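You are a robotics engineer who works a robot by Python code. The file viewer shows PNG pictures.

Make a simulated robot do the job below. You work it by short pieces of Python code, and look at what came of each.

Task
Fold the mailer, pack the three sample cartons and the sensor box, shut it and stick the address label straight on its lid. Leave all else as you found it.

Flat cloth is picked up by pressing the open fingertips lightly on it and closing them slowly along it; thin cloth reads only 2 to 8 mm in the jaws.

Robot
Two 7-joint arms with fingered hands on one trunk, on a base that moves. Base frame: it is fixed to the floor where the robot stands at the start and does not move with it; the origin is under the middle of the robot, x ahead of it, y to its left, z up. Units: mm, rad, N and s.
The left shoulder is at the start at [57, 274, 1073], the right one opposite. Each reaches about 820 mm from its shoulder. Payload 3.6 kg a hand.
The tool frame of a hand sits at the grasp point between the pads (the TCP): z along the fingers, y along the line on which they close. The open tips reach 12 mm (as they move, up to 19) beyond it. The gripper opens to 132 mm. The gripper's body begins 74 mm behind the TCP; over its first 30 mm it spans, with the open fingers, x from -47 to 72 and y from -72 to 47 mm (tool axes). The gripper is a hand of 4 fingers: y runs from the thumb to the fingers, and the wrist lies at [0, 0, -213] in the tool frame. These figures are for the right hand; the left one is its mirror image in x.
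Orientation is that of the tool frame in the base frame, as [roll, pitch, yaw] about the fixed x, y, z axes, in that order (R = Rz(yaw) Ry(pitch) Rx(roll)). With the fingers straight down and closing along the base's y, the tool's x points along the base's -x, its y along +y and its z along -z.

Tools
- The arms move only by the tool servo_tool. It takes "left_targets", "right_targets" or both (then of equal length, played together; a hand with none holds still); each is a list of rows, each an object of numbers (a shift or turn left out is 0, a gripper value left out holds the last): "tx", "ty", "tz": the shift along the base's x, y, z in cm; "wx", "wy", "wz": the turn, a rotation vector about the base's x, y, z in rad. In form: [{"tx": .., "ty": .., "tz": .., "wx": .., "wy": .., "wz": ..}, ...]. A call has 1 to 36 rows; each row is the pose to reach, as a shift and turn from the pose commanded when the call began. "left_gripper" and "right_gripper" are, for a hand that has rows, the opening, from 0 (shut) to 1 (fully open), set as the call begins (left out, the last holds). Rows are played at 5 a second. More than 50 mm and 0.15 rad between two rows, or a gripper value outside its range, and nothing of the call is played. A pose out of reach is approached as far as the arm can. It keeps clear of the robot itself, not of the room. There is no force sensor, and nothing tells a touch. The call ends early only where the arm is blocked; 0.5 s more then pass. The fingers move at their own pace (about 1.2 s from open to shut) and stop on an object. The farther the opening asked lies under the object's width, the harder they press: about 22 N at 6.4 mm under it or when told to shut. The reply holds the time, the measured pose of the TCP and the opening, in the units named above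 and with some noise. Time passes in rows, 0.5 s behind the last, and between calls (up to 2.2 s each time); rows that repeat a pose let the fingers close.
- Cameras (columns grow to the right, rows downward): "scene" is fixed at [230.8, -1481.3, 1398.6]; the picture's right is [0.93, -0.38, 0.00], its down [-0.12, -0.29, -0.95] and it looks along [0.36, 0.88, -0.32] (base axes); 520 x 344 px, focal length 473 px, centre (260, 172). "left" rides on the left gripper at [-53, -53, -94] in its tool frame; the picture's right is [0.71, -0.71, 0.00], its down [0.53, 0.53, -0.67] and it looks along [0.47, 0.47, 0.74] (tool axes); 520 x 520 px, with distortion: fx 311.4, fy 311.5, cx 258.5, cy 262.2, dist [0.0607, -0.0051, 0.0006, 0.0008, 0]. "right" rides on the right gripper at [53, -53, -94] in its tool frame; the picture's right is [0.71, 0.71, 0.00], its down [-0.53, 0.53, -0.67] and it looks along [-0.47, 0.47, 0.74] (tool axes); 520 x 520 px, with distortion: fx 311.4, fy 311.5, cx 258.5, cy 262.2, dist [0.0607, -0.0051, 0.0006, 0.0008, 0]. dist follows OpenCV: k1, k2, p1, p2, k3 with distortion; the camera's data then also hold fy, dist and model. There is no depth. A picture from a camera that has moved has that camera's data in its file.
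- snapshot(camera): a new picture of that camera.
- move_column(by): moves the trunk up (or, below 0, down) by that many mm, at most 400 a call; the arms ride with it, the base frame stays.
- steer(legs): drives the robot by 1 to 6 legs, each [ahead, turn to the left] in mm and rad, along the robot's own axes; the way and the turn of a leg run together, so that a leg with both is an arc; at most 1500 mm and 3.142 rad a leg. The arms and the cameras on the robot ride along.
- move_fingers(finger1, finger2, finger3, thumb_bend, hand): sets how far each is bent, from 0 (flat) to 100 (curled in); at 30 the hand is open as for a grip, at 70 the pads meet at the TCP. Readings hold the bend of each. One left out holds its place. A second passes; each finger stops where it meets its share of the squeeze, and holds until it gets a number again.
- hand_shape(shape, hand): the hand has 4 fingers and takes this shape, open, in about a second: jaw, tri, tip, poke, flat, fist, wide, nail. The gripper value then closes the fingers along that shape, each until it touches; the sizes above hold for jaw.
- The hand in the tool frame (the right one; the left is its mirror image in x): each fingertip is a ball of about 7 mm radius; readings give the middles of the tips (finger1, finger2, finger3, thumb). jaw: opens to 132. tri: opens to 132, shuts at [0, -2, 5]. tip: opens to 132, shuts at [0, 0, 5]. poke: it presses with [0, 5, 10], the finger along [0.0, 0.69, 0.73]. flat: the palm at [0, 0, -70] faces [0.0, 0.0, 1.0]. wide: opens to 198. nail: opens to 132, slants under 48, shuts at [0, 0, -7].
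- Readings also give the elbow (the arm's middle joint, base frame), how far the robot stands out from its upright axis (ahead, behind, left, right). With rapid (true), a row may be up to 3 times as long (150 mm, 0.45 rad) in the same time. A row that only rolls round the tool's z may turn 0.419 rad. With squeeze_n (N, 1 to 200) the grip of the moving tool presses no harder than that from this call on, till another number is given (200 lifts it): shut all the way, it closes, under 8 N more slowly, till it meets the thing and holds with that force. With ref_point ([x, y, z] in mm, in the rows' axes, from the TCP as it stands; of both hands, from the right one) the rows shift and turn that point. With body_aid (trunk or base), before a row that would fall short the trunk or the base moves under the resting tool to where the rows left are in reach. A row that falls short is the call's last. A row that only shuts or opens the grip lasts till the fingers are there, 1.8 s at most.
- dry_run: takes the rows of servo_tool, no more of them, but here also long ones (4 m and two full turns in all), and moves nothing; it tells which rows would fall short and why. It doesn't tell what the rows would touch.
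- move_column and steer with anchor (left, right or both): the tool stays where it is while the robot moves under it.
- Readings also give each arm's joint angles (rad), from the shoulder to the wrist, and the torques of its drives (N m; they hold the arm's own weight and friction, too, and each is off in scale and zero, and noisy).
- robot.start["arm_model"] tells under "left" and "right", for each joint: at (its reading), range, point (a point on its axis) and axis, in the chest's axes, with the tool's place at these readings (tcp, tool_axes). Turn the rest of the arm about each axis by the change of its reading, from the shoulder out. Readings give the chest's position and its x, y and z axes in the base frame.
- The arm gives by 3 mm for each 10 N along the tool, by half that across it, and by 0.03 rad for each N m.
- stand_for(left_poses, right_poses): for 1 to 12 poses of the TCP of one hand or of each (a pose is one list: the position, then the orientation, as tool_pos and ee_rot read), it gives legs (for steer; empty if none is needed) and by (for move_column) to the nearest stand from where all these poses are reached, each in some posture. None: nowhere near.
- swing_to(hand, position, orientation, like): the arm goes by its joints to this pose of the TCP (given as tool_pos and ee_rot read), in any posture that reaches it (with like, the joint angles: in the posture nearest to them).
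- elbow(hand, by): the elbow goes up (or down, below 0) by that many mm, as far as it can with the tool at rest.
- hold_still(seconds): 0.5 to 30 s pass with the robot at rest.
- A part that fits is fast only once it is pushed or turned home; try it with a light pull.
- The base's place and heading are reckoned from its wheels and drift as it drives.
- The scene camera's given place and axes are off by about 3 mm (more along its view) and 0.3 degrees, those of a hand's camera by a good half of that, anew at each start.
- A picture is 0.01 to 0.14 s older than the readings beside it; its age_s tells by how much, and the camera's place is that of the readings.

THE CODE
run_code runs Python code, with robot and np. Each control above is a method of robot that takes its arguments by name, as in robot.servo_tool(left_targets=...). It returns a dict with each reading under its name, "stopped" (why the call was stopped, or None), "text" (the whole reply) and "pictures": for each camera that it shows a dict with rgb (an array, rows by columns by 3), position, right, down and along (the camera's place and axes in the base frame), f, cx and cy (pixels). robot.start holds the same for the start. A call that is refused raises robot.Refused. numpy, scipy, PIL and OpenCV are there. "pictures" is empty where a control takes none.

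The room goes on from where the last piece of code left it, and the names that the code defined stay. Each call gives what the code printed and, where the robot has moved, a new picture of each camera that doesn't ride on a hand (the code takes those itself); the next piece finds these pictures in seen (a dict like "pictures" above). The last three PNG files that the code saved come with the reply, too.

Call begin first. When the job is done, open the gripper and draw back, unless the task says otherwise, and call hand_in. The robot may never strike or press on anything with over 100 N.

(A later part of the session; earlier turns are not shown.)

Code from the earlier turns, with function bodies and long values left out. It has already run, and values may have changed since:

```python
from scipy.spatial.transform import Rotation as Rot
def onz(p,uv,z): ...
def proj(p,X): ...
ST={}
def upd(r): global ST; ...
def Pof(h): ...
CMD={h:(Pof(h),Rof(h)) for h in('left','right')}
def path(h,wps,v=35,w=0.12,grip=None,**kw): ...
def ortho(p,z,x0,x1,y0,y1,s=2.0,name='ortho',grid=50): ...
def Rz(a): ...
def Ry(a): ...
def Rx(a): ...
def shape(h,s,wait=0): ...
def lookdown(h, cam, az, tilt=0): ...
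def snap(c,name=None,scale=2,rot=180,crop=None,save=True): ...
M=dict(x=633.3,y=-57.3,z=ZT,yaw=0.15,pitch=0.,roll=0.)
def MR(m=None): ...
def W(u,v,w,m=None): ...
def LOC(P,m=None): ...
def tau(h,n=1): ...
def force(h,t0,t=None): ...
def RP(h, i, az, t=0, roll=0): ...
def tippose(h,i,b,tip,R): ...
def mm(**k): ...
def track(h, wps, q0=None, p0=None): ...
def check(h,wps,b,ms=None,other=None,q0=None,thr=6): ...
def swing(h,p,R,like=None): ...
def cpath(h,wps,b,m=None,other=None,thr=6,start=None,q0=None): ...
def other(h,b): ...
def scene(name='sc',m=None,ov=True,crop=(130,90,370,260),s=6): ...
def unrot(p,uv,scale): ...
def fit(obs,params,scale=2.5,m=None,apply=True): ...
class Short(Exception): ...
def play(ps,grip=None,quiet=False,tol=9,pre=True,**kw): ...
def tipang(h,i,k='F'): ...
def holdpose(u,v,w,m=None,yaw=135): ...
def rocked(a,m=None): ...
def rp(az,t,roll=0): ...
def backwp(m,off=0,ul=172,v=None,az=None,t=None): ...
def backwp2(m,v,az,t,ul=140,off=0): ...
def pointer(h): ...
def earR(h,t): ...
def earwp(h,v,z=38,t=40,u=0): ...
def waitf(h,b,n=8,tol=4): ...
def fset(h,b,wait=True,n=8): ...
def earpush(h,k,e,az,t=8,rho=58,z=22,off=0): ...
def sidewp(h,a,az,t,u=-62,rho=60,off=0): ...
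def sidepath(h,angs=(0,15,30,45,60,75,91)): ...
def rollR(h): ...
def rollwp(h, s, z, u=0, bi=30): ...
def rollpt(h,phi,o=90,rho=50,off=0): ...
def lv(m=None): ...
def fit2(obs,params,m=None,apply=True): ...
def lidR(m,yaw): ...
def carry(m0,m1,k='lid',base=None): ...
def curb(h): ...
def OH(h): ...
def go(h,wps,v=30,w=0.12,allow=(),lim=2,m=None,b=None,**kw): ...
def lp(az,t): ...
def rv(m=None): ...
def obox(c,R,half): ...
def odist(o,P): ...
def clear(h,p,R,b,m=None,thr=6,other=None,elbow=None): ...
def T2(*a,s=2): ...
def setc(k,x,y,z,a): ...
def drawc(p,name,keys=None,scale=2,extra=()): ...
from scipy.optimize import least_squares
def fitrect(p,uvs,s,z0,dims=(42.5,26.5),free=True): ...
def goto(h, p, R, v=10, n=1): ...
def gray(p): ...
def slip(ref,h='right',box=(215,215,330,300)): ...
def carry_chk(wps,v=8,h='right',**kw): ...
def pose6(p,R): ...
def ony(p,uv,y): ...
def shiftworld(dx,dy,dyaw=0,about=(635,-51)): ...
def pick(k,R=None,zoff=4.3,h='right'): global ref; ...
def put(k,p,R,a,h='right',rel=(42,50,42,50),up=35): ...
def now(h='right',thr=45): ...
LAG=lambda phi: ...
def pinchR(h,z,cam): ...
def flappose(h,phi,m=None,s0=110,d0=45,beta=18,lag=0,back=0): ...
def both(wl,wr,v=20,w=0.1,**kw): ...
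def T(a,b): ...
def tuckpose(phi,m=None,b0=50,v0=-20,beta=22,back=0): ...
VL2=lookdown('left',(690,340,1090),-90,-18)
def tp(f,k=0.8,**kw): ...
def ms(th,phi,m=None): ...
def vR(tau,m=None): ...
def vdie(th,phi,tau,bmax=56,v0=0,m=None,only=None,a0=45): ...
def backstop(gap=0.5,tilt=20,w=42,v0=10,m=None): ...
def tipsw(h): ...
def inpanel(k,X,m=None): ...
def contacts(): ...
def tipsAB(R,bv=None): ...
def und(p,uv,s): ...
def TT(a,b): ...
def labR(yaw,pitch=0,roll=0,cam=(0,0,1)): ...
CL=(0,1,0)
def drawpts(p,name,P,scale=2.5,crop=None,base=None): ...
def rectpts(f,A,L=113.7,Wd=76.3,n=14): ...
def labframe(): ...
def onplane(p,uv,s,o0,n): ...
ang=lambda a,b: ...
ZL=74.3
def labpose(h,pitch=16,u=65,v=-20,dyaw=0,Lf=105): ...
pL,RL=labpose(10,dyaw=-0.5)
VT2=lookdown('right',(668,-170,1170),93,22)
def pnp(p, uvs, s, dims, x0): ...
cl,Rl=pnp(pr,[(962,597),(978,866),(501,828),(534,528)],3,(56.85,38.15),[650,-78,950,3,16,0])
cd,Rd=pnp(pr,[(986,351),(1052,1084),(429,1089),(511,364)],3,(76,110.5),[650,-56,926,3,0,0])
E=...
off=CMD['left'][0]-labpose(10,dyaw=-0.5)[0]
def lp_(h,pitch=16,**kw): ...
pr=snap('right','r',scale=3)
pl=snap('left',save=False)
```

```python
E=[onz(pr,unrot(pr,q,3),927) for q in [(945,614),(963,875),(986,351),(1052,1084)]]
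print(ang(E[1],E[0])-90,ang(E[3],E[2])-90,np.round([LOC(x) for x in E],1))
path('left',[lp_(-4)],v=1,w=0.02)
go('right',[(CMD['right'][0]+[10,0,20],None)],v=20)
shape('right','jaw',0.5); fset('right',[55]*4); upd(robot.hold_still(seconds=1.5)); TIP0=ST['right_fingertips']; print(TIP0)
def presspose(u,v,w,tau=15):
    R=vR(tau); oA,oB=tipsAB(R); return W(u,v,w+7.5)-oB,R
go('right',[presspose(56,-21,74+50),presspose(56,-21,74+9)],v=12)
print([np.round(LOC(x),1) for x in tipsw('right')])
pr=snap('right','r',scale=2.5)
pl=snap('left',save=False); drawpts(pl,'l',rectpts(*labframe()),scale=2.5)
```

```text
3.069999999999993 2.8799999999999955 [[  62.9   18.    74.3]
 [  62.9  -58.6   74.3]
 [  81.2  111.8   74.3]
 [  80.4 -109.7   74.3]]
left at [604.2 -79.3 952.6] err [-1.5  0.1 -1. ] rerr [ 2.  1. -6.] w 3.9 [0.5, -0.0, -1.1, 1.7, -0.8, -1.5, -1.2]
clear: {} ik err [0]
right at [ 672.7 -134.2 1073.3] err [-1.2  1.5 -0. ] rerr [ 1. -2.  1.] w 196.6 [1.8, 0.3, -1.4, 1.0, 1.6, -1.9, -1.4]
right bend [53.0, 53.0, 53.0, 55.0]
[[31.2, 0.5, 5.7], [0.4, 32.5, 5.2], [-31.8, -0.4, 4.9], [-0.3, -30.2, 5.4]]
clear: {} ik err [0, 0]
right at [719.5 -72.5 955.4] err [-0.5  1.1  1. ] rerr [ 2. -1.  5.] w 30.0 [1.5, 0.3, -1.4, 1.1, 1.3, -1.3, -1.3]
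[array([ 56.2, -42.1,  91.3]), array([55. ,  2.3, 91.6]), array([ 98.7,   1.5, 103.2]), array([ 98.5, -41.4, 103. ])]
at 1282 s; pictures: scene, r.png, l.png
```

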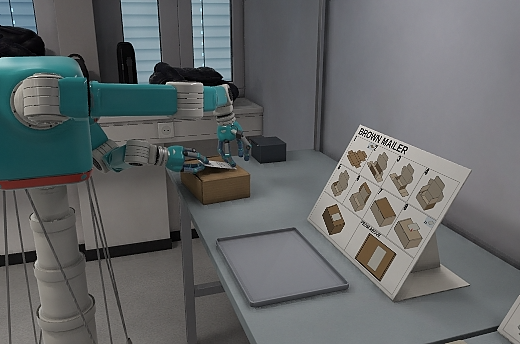

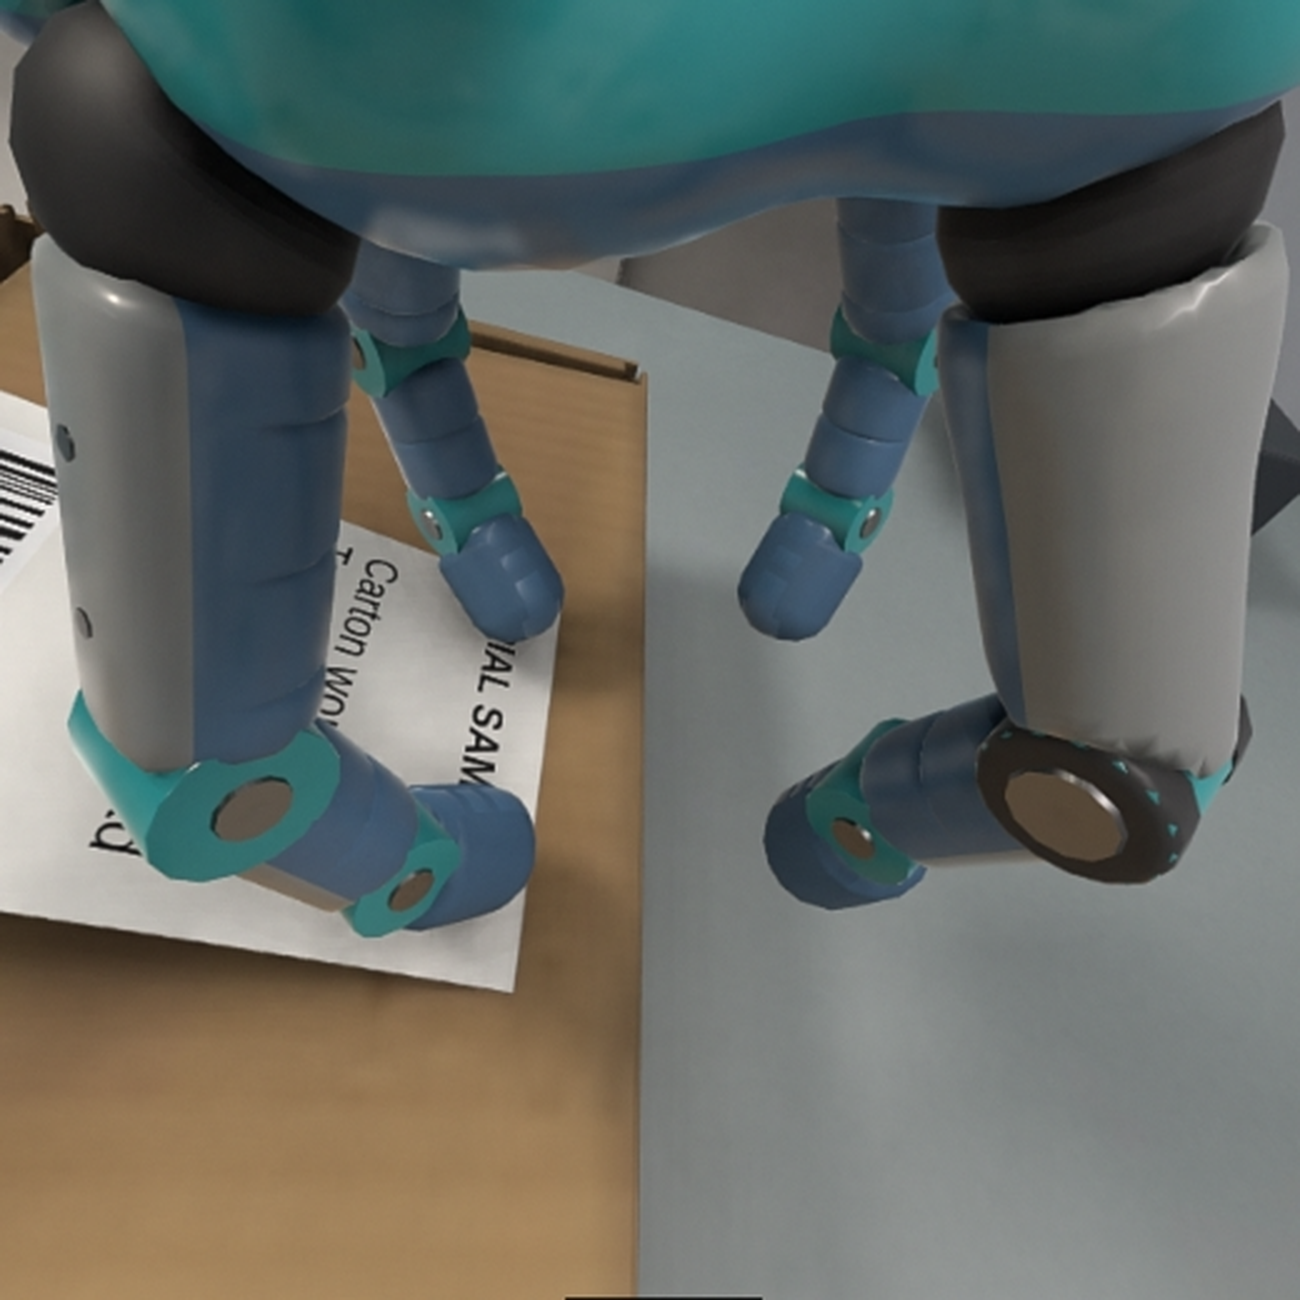

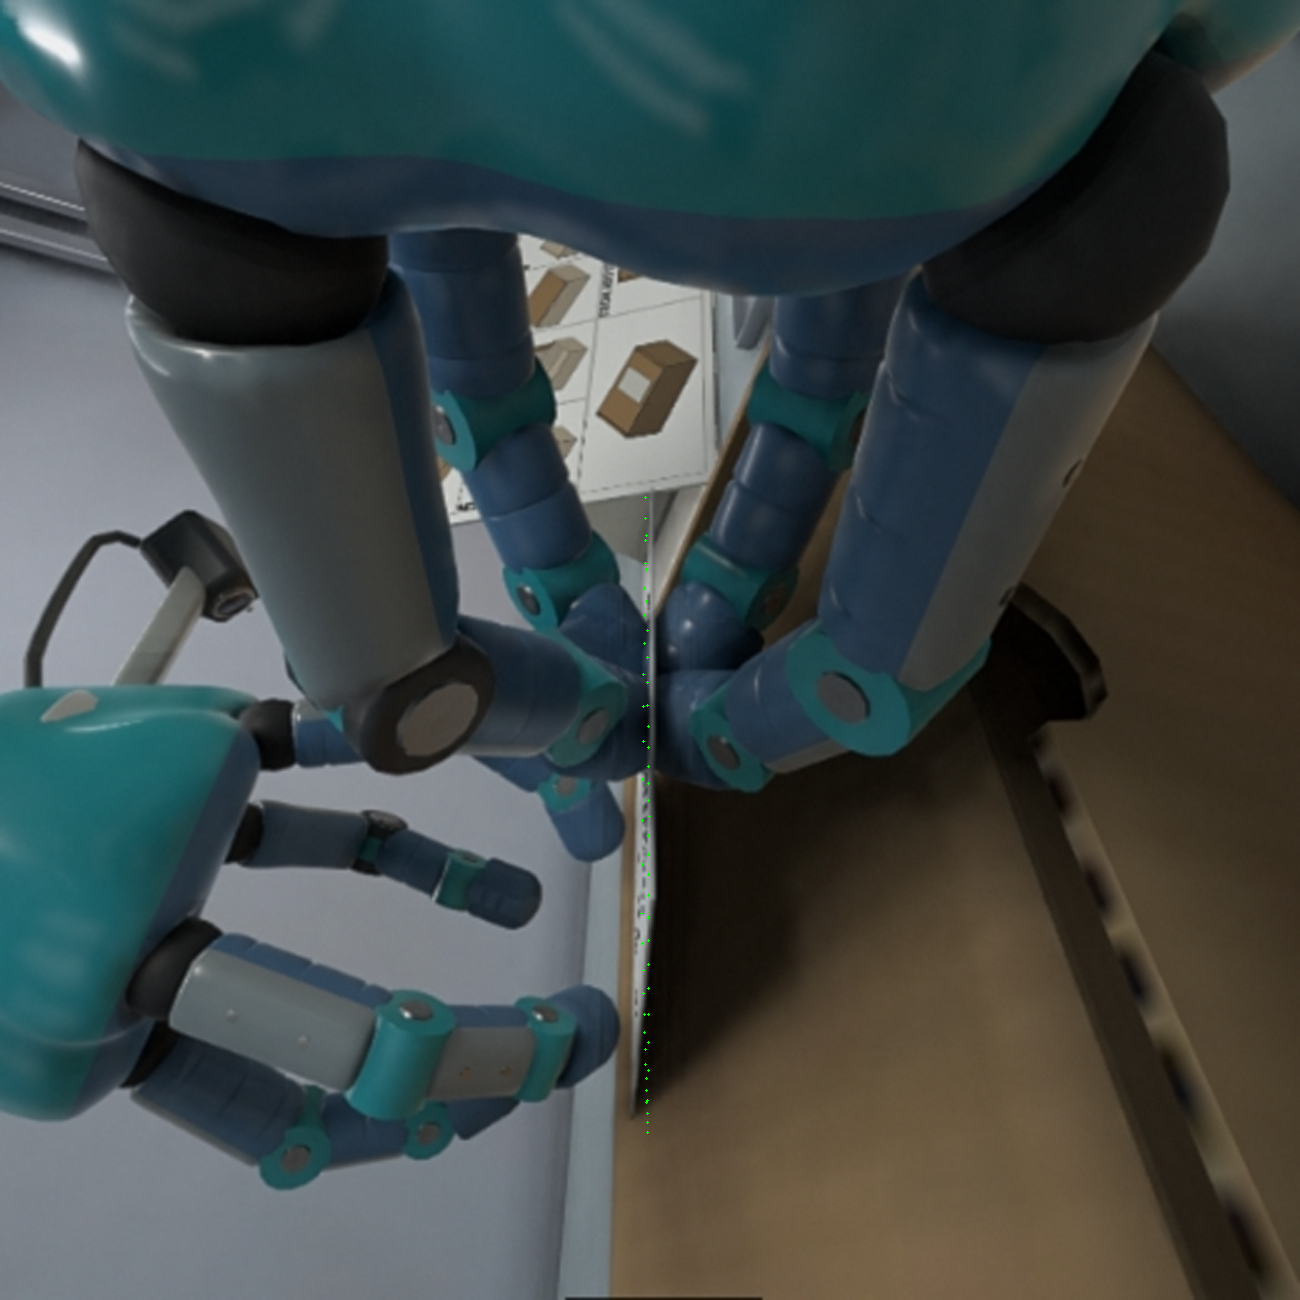

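```python
t0=tau('right',4); tl0=tau('left',2)
path('right',[(CMD['right'][0]+[0,0,-5],None)],v=1.5,quiet=True)
t0=tau('right',4)
for i in range(6):
    path('right',[(CMD['right'][0]+[0,0,-1.3],None)],v=1.5,quiet=True)
    F=force('right',t0,tau('right',3)); print(i,CMD['right'][0][2].round(1),Pof('right')[2],'F',np.round(F,1),[round(float(LOC(x)[2]),1) for x in tipsw('right')[:2]],'left F',np.round(force('left',tl0),1))
    if F[2]>4: break
pr=snap('right','r',scale=2.5)
pl=snap('left',save=False); drawpts(pl,'l',rectpts(*labframe()),scale=2.5)
```

```text
0 948.1 949.0 F [-0.2 -0.7  3.1] [85.9, 86.1] left F [-0.5  0.4  0.1]
1 946.8 947.4 F [ 0.8 -1.   4. ] [83.9, 85.6] left F [-1.4 -0.1  0.3]
at 1290 s; pictures: scene, r.png, l.png
```

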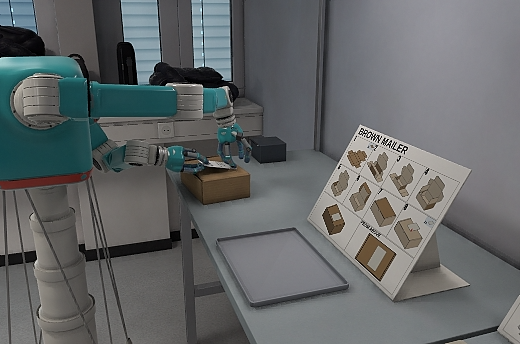

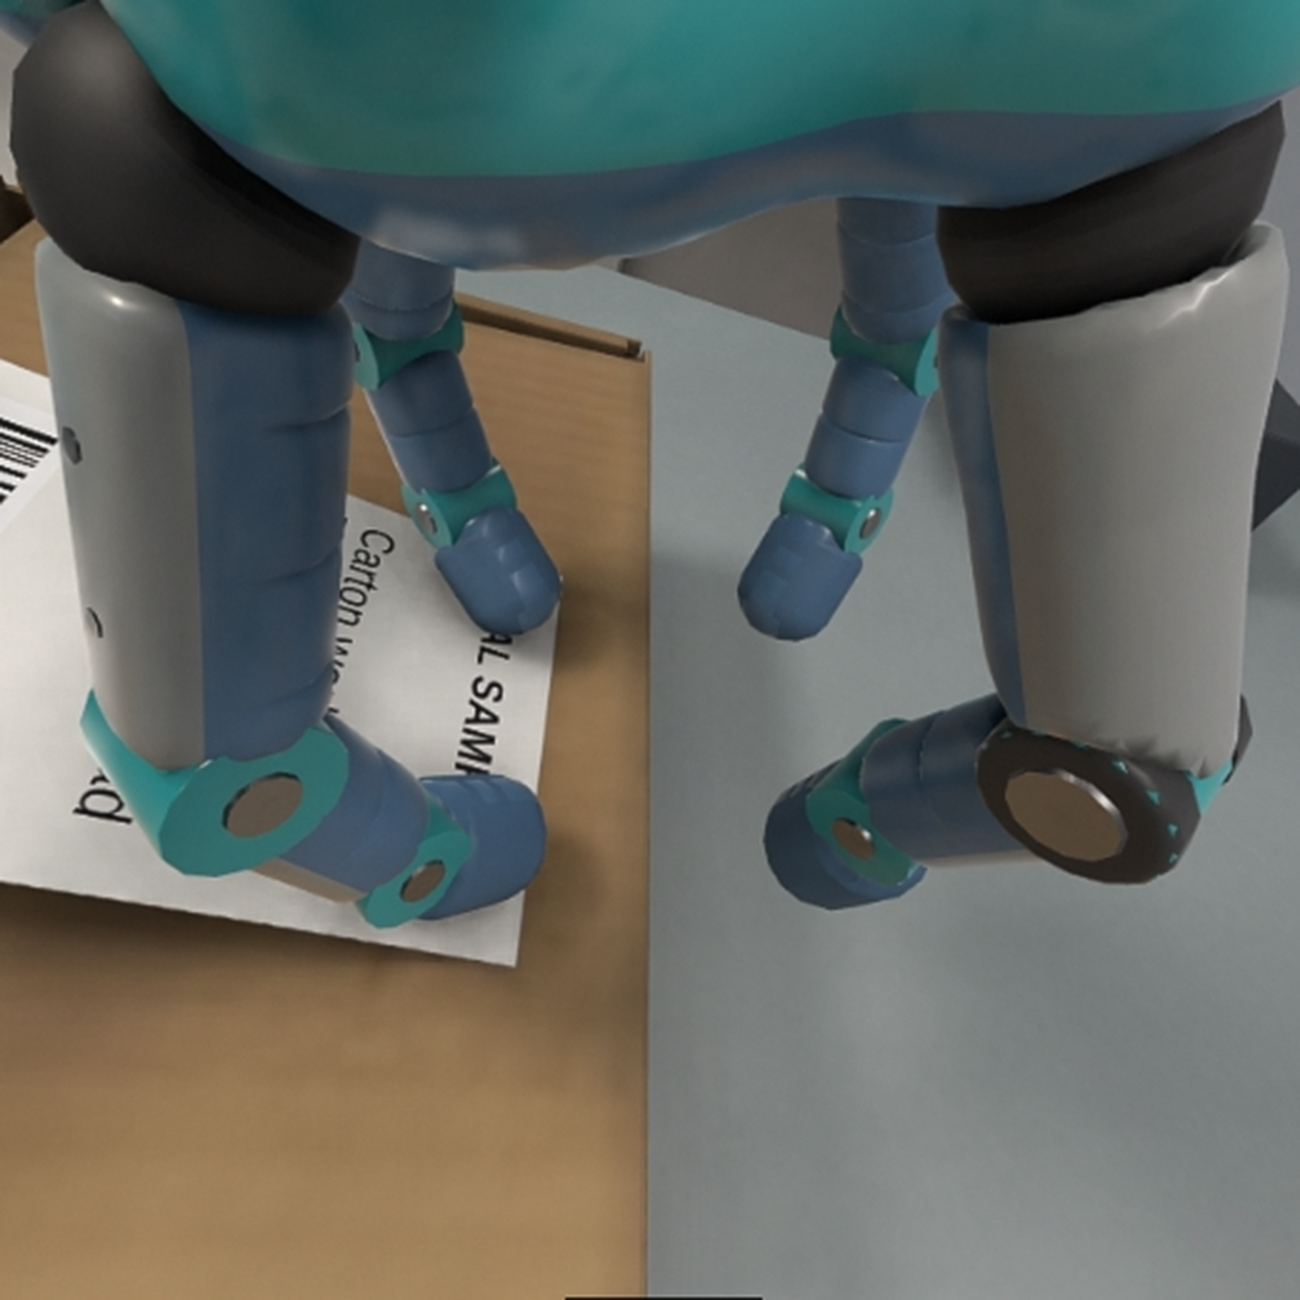

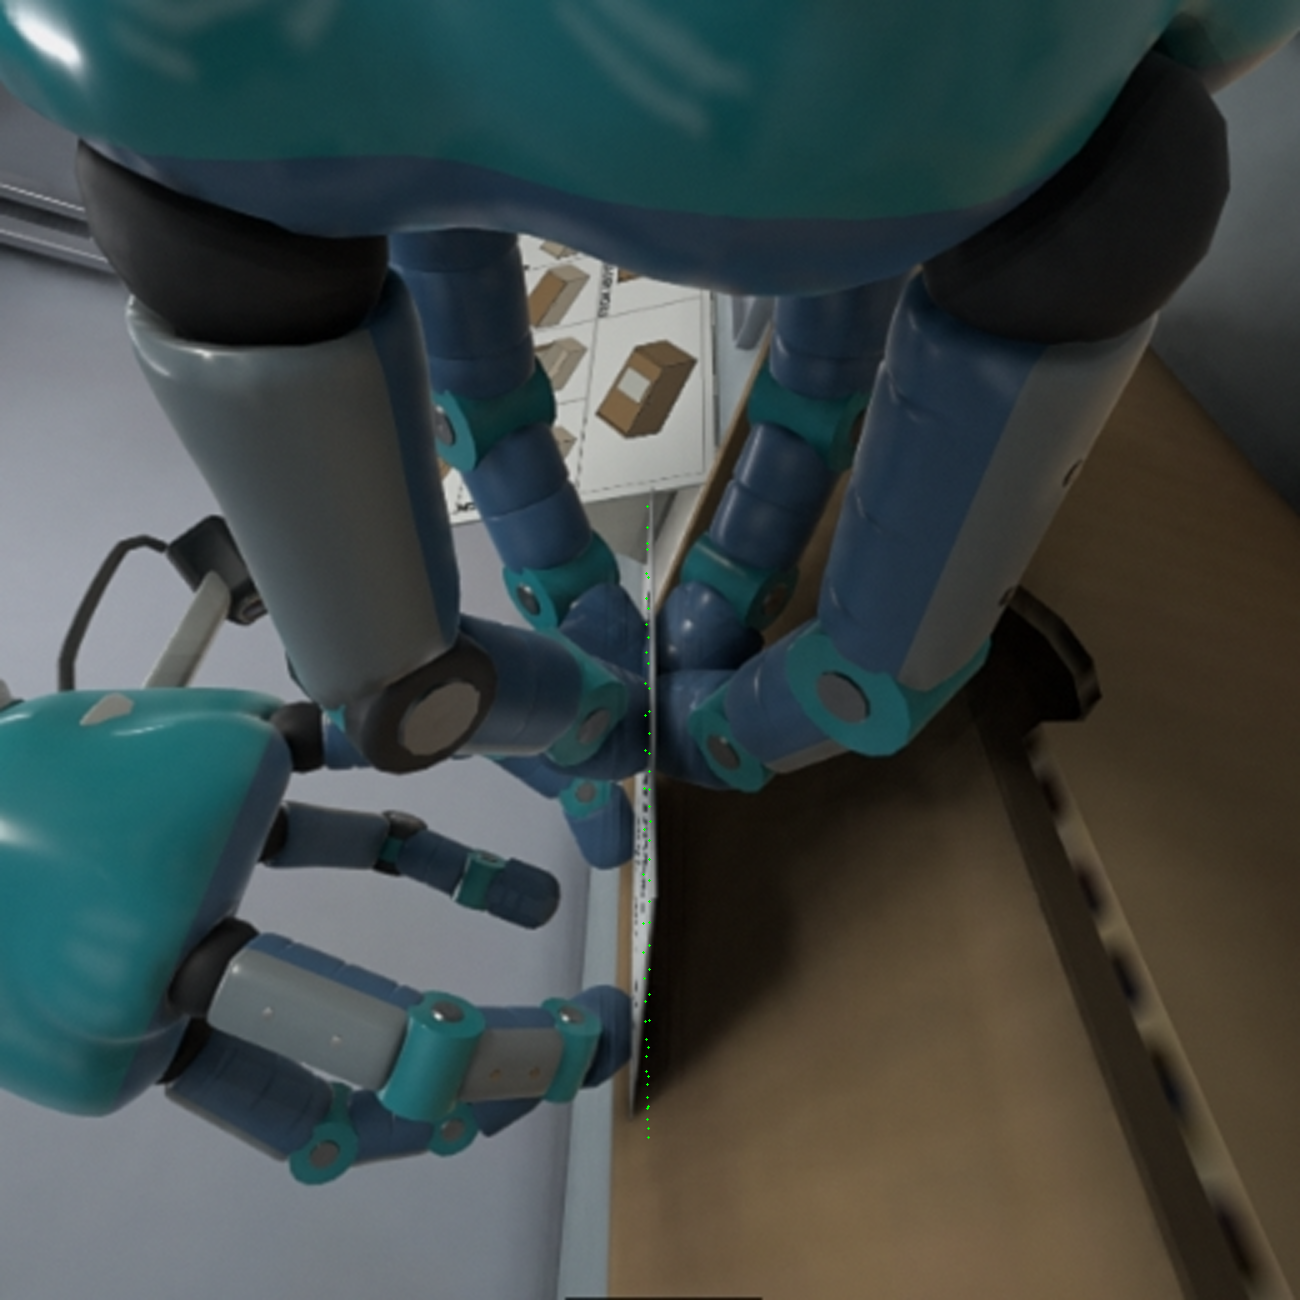

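```python
zs=[x[2] for x in tipsw('left')]; up=np.argsort(zs)[2:]; print(np.round(zs,1),up)
b=[58 if i in up else None for i in range(4)]
a={k:float(v) for k,v in zip(('finger1','finger2','finger3','thumb_bend'),b) if v is not None}
upd(robot.move_fingers(hand='left',**a)); upd(robot.hold_still(seconds=0.5)); print(ST['left_bend'])
path('right',[(CMD['right'][0]+[0,0,-0.8],None)],v=1.5,quiet=True)
pl=snap('left',save=False); drawpts(pl,'l0',rectpts(*labframe()),scale=2)
p0,R0=CMD['left']; eu=MR()[:,0]
path('left',[(p0-eu*9+[0,0,1],R0)],v=1.5,quiet=True)
pl=snap('left','l',scale=2)
pr=snap('right','r',scale=2)
print('F',np.round(force('right',t0,tau('right',2)),1),ST['left_bend'])
```

```text
[947.5 947.  955.1 955.7] [2 3]
[69.0, 70.0, 57.0, 57.0]
F [ 0.6 -0.4  3.9] [69.0, 70.0, 57.0, 57.0]
at 1295 s; pictures: scene, l0.png, l.png, r.png
```

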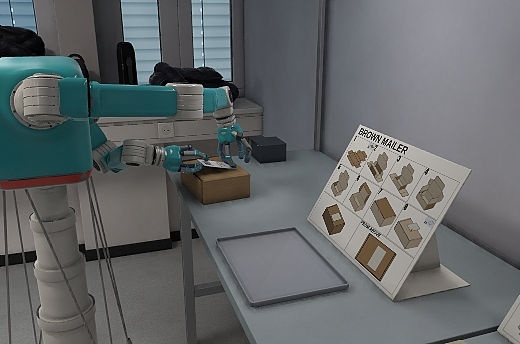

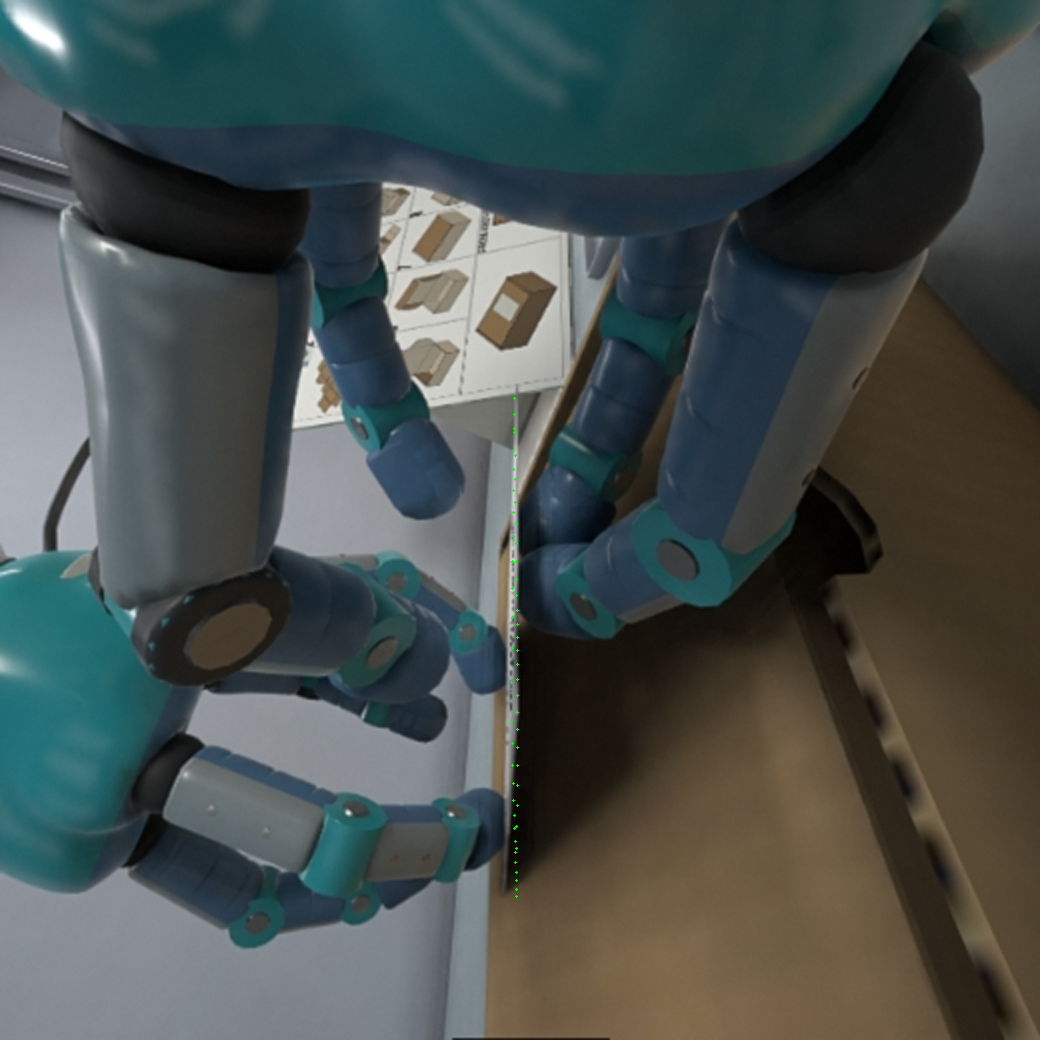

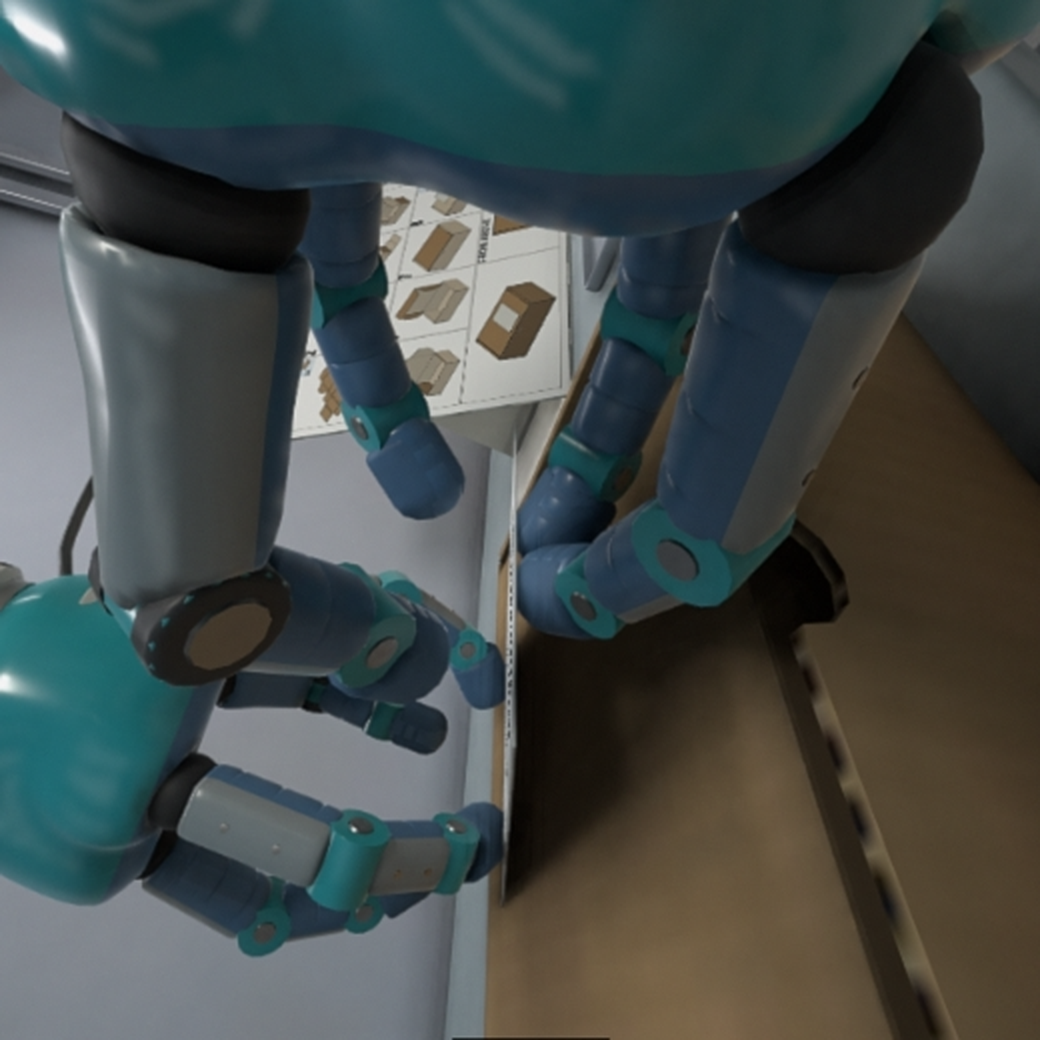

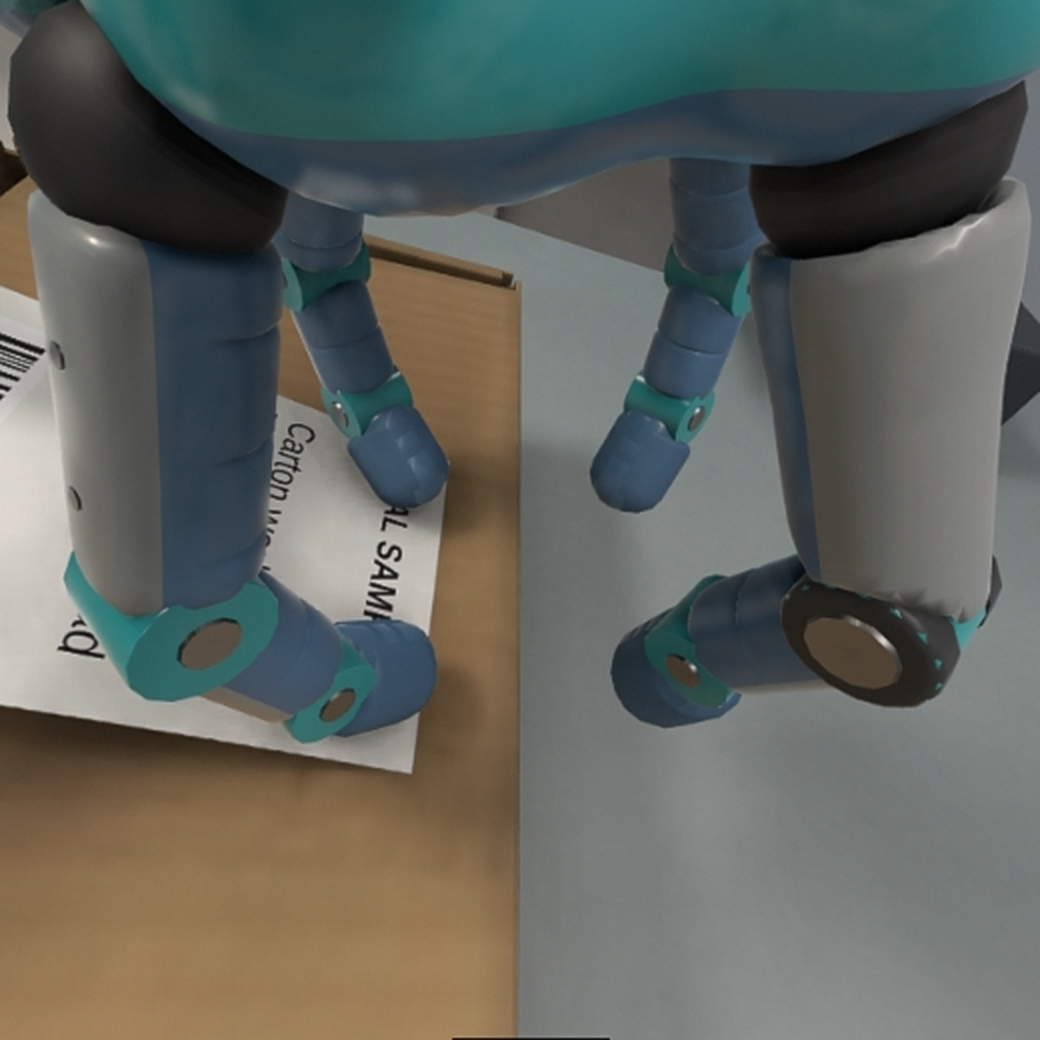

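```python
go('left',[(p0-eu*30+[0,0,2],R0)],v=1.5,lim=0)
upd(robot.hold_still(seconds=1))
pl=snap('left','l',scale=2)
pr=snap('right','r',scale=2)
print('F',np.round(force('right',t0,tau('right',2)),1),ST['left_bend'])
scene('sc',ov=False,crop=(150,110,270,210),s=10)
```

```text
clear: {} ik err [0]
left at [574.5 -80.8 954.6] err [-1.2  0.2 -1. ] rerr [-1.  2. -6.] w 13.9 [0.5, -0.0, -1.1, 1.8, -0.9, -1.6, -1.2]
F [-0.3  0.6  0.9] [69.0, 70.0, 57.0, 57.0]
at 1300 s; pictures: scene, l.png, r.png, sc.png
```

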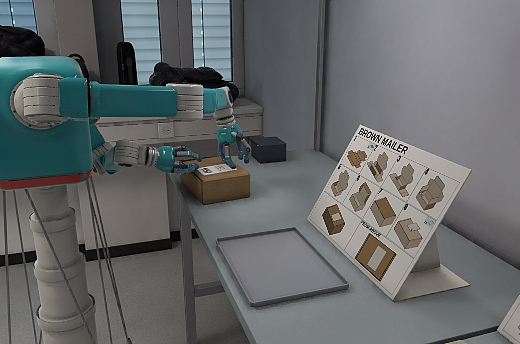

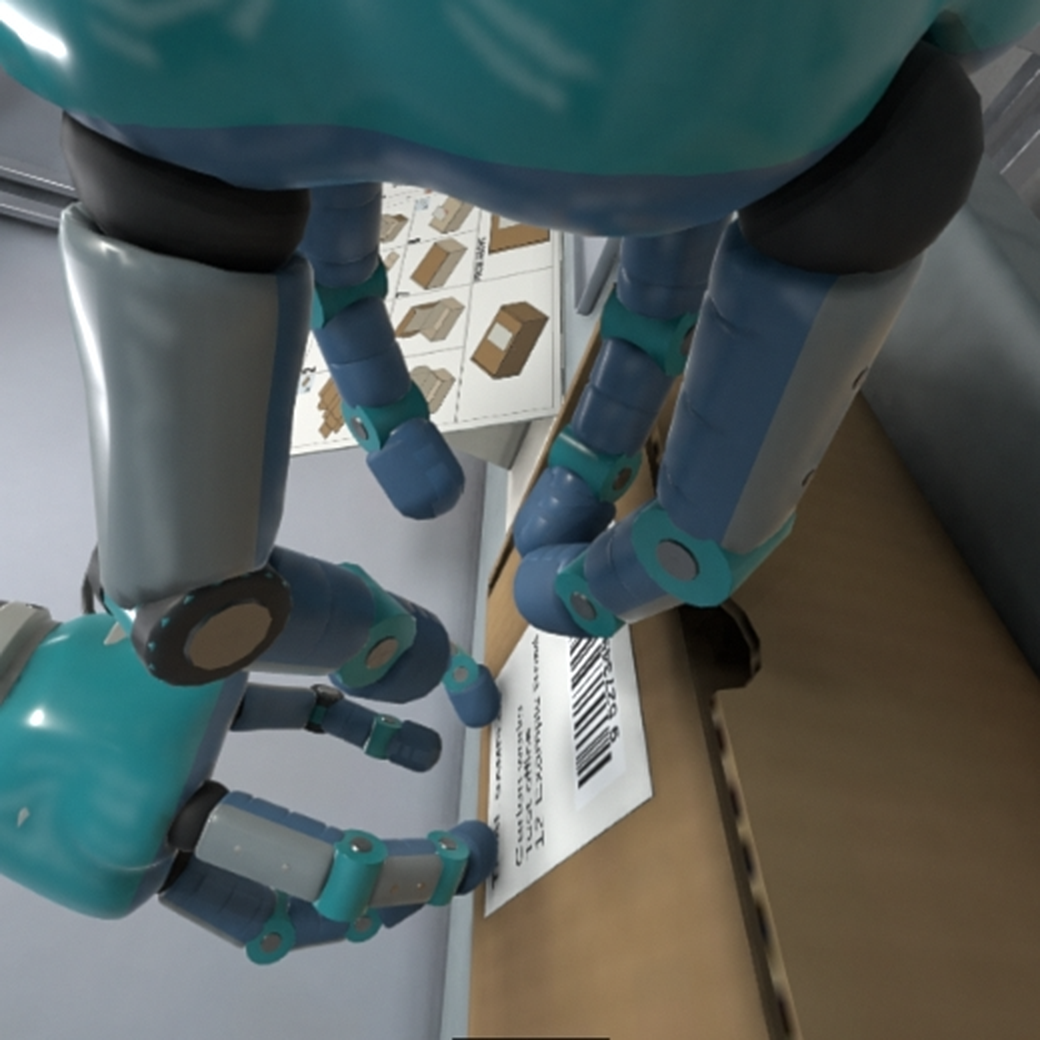

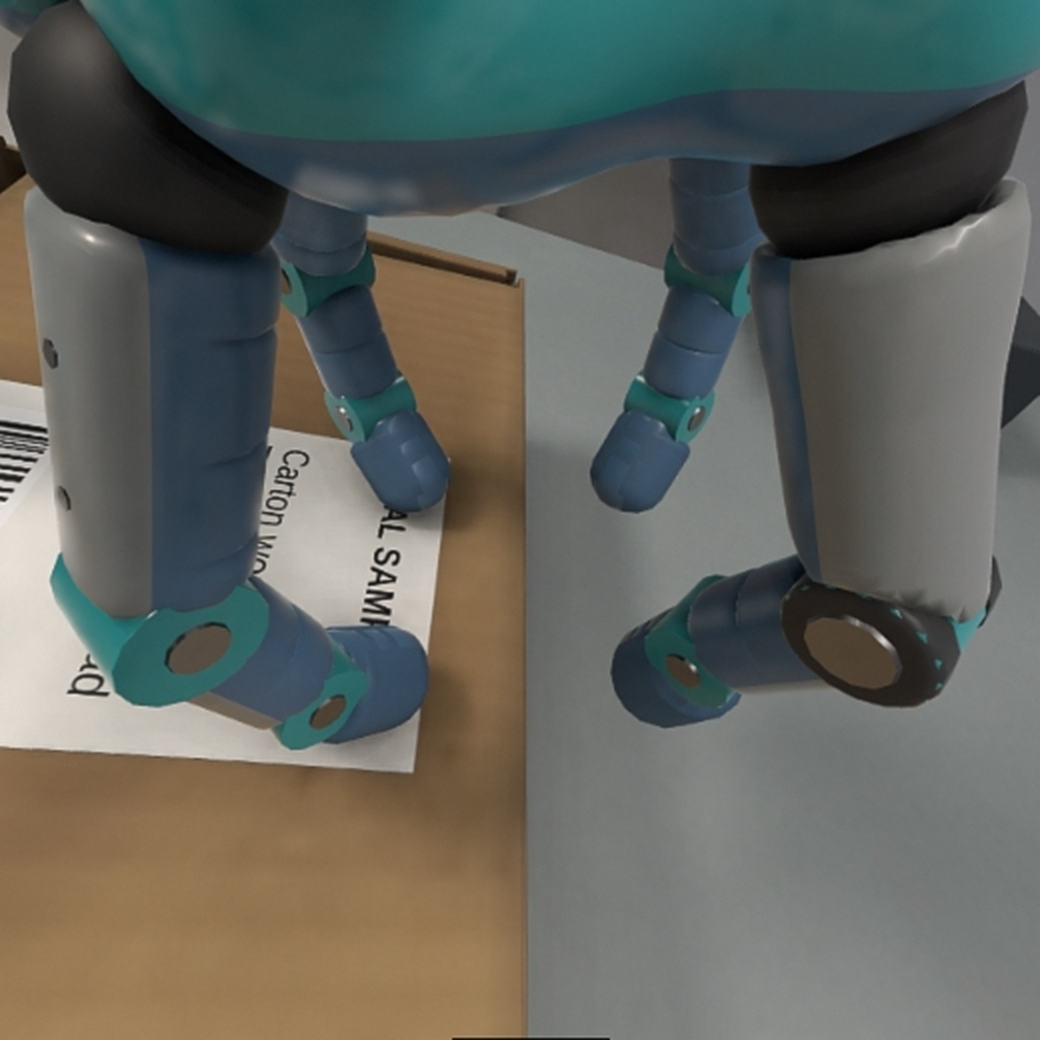

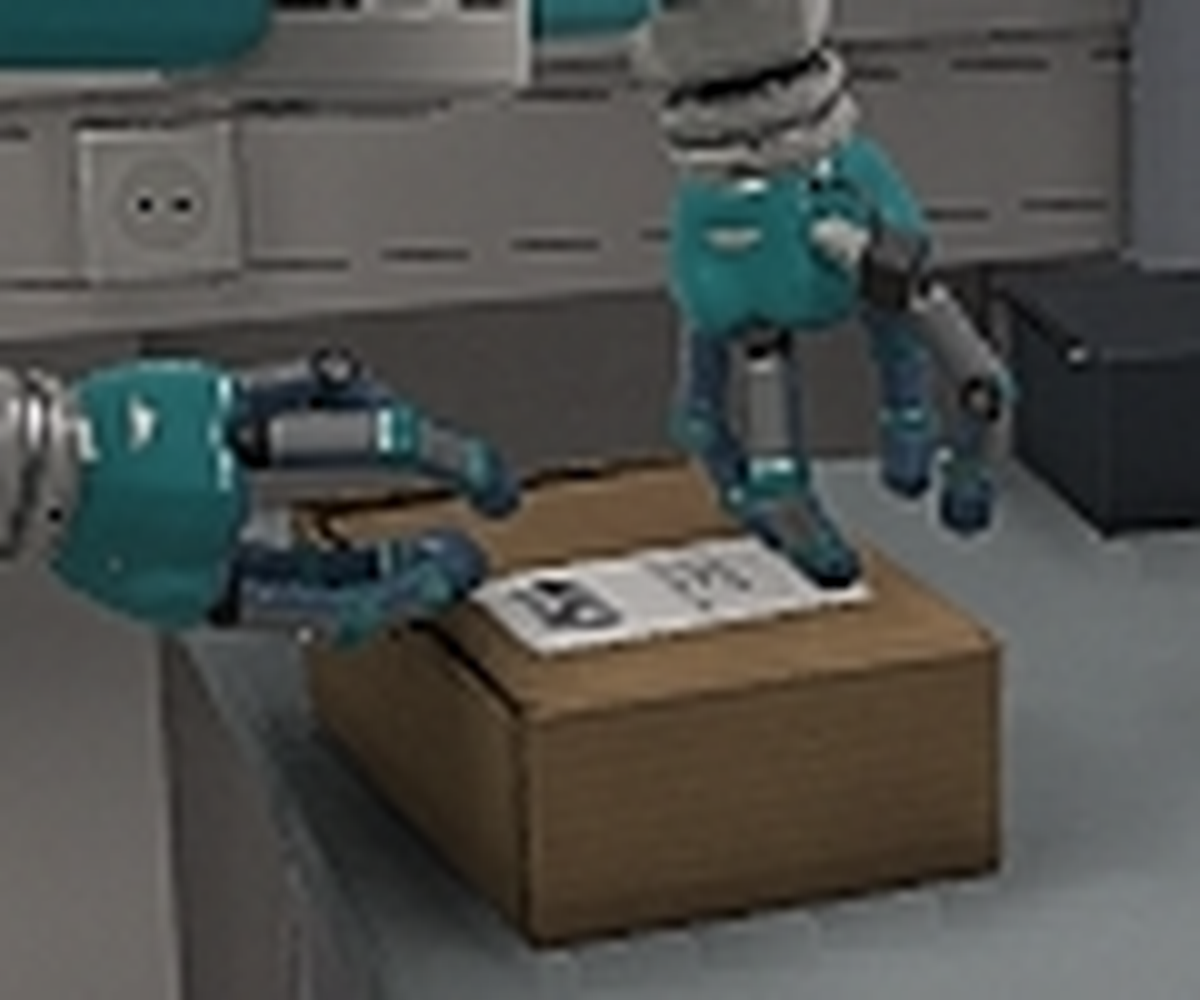

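```python
path('right',[(CMD['right'][0]+[0,0,-2.5],None)],v=1.5,quiet=True)
print('F',np.round(force('right',t0,tau('right',3)),1))
p1,R1=CMD['left']
go('left',[(p1+[-10,0,40],R1),((600,120,1020),labR(2,30,0,CL)),((640,230,1040),labR(2,70,0,CL)),VL2],v=30)
shape('left','wide',0.5)
path('right',[(CMD['right'][0]+[0,0,12],None)],v=2,quiet=True)
go('right',[(CMD['right'][0]+[-10,-10,80],None),VT2],v=25)
shape('right','wide',1.0)
pr=snap('right','r',scale=3)
pl=snap('left','l',scale=2.5)
```

```text
F [-2.7 -1.1  6.6]
clear: {} ik err [0, 0, 0, 0]
left at [ 687.8  241.5 1024.5] err [-0.6  1.7 -0.5] rerr [ 0.  4. -7.] w 14.0 [1.0, 0.8, -0.5, 1.3, 1.4, -1.8, -1.8]
clear: {} ik err [0, 0]
right at [ 664.1 -137.6 1052.1] err [ 0.2 -1.9 -1.2] rerr [ 3. -4. -2.] w 29.9 [1.7, 0.3, -1.4, 1.1, 1.6, -1.8, -1.3]
at 1313 s; pictures: scene, r.png, l.png
```

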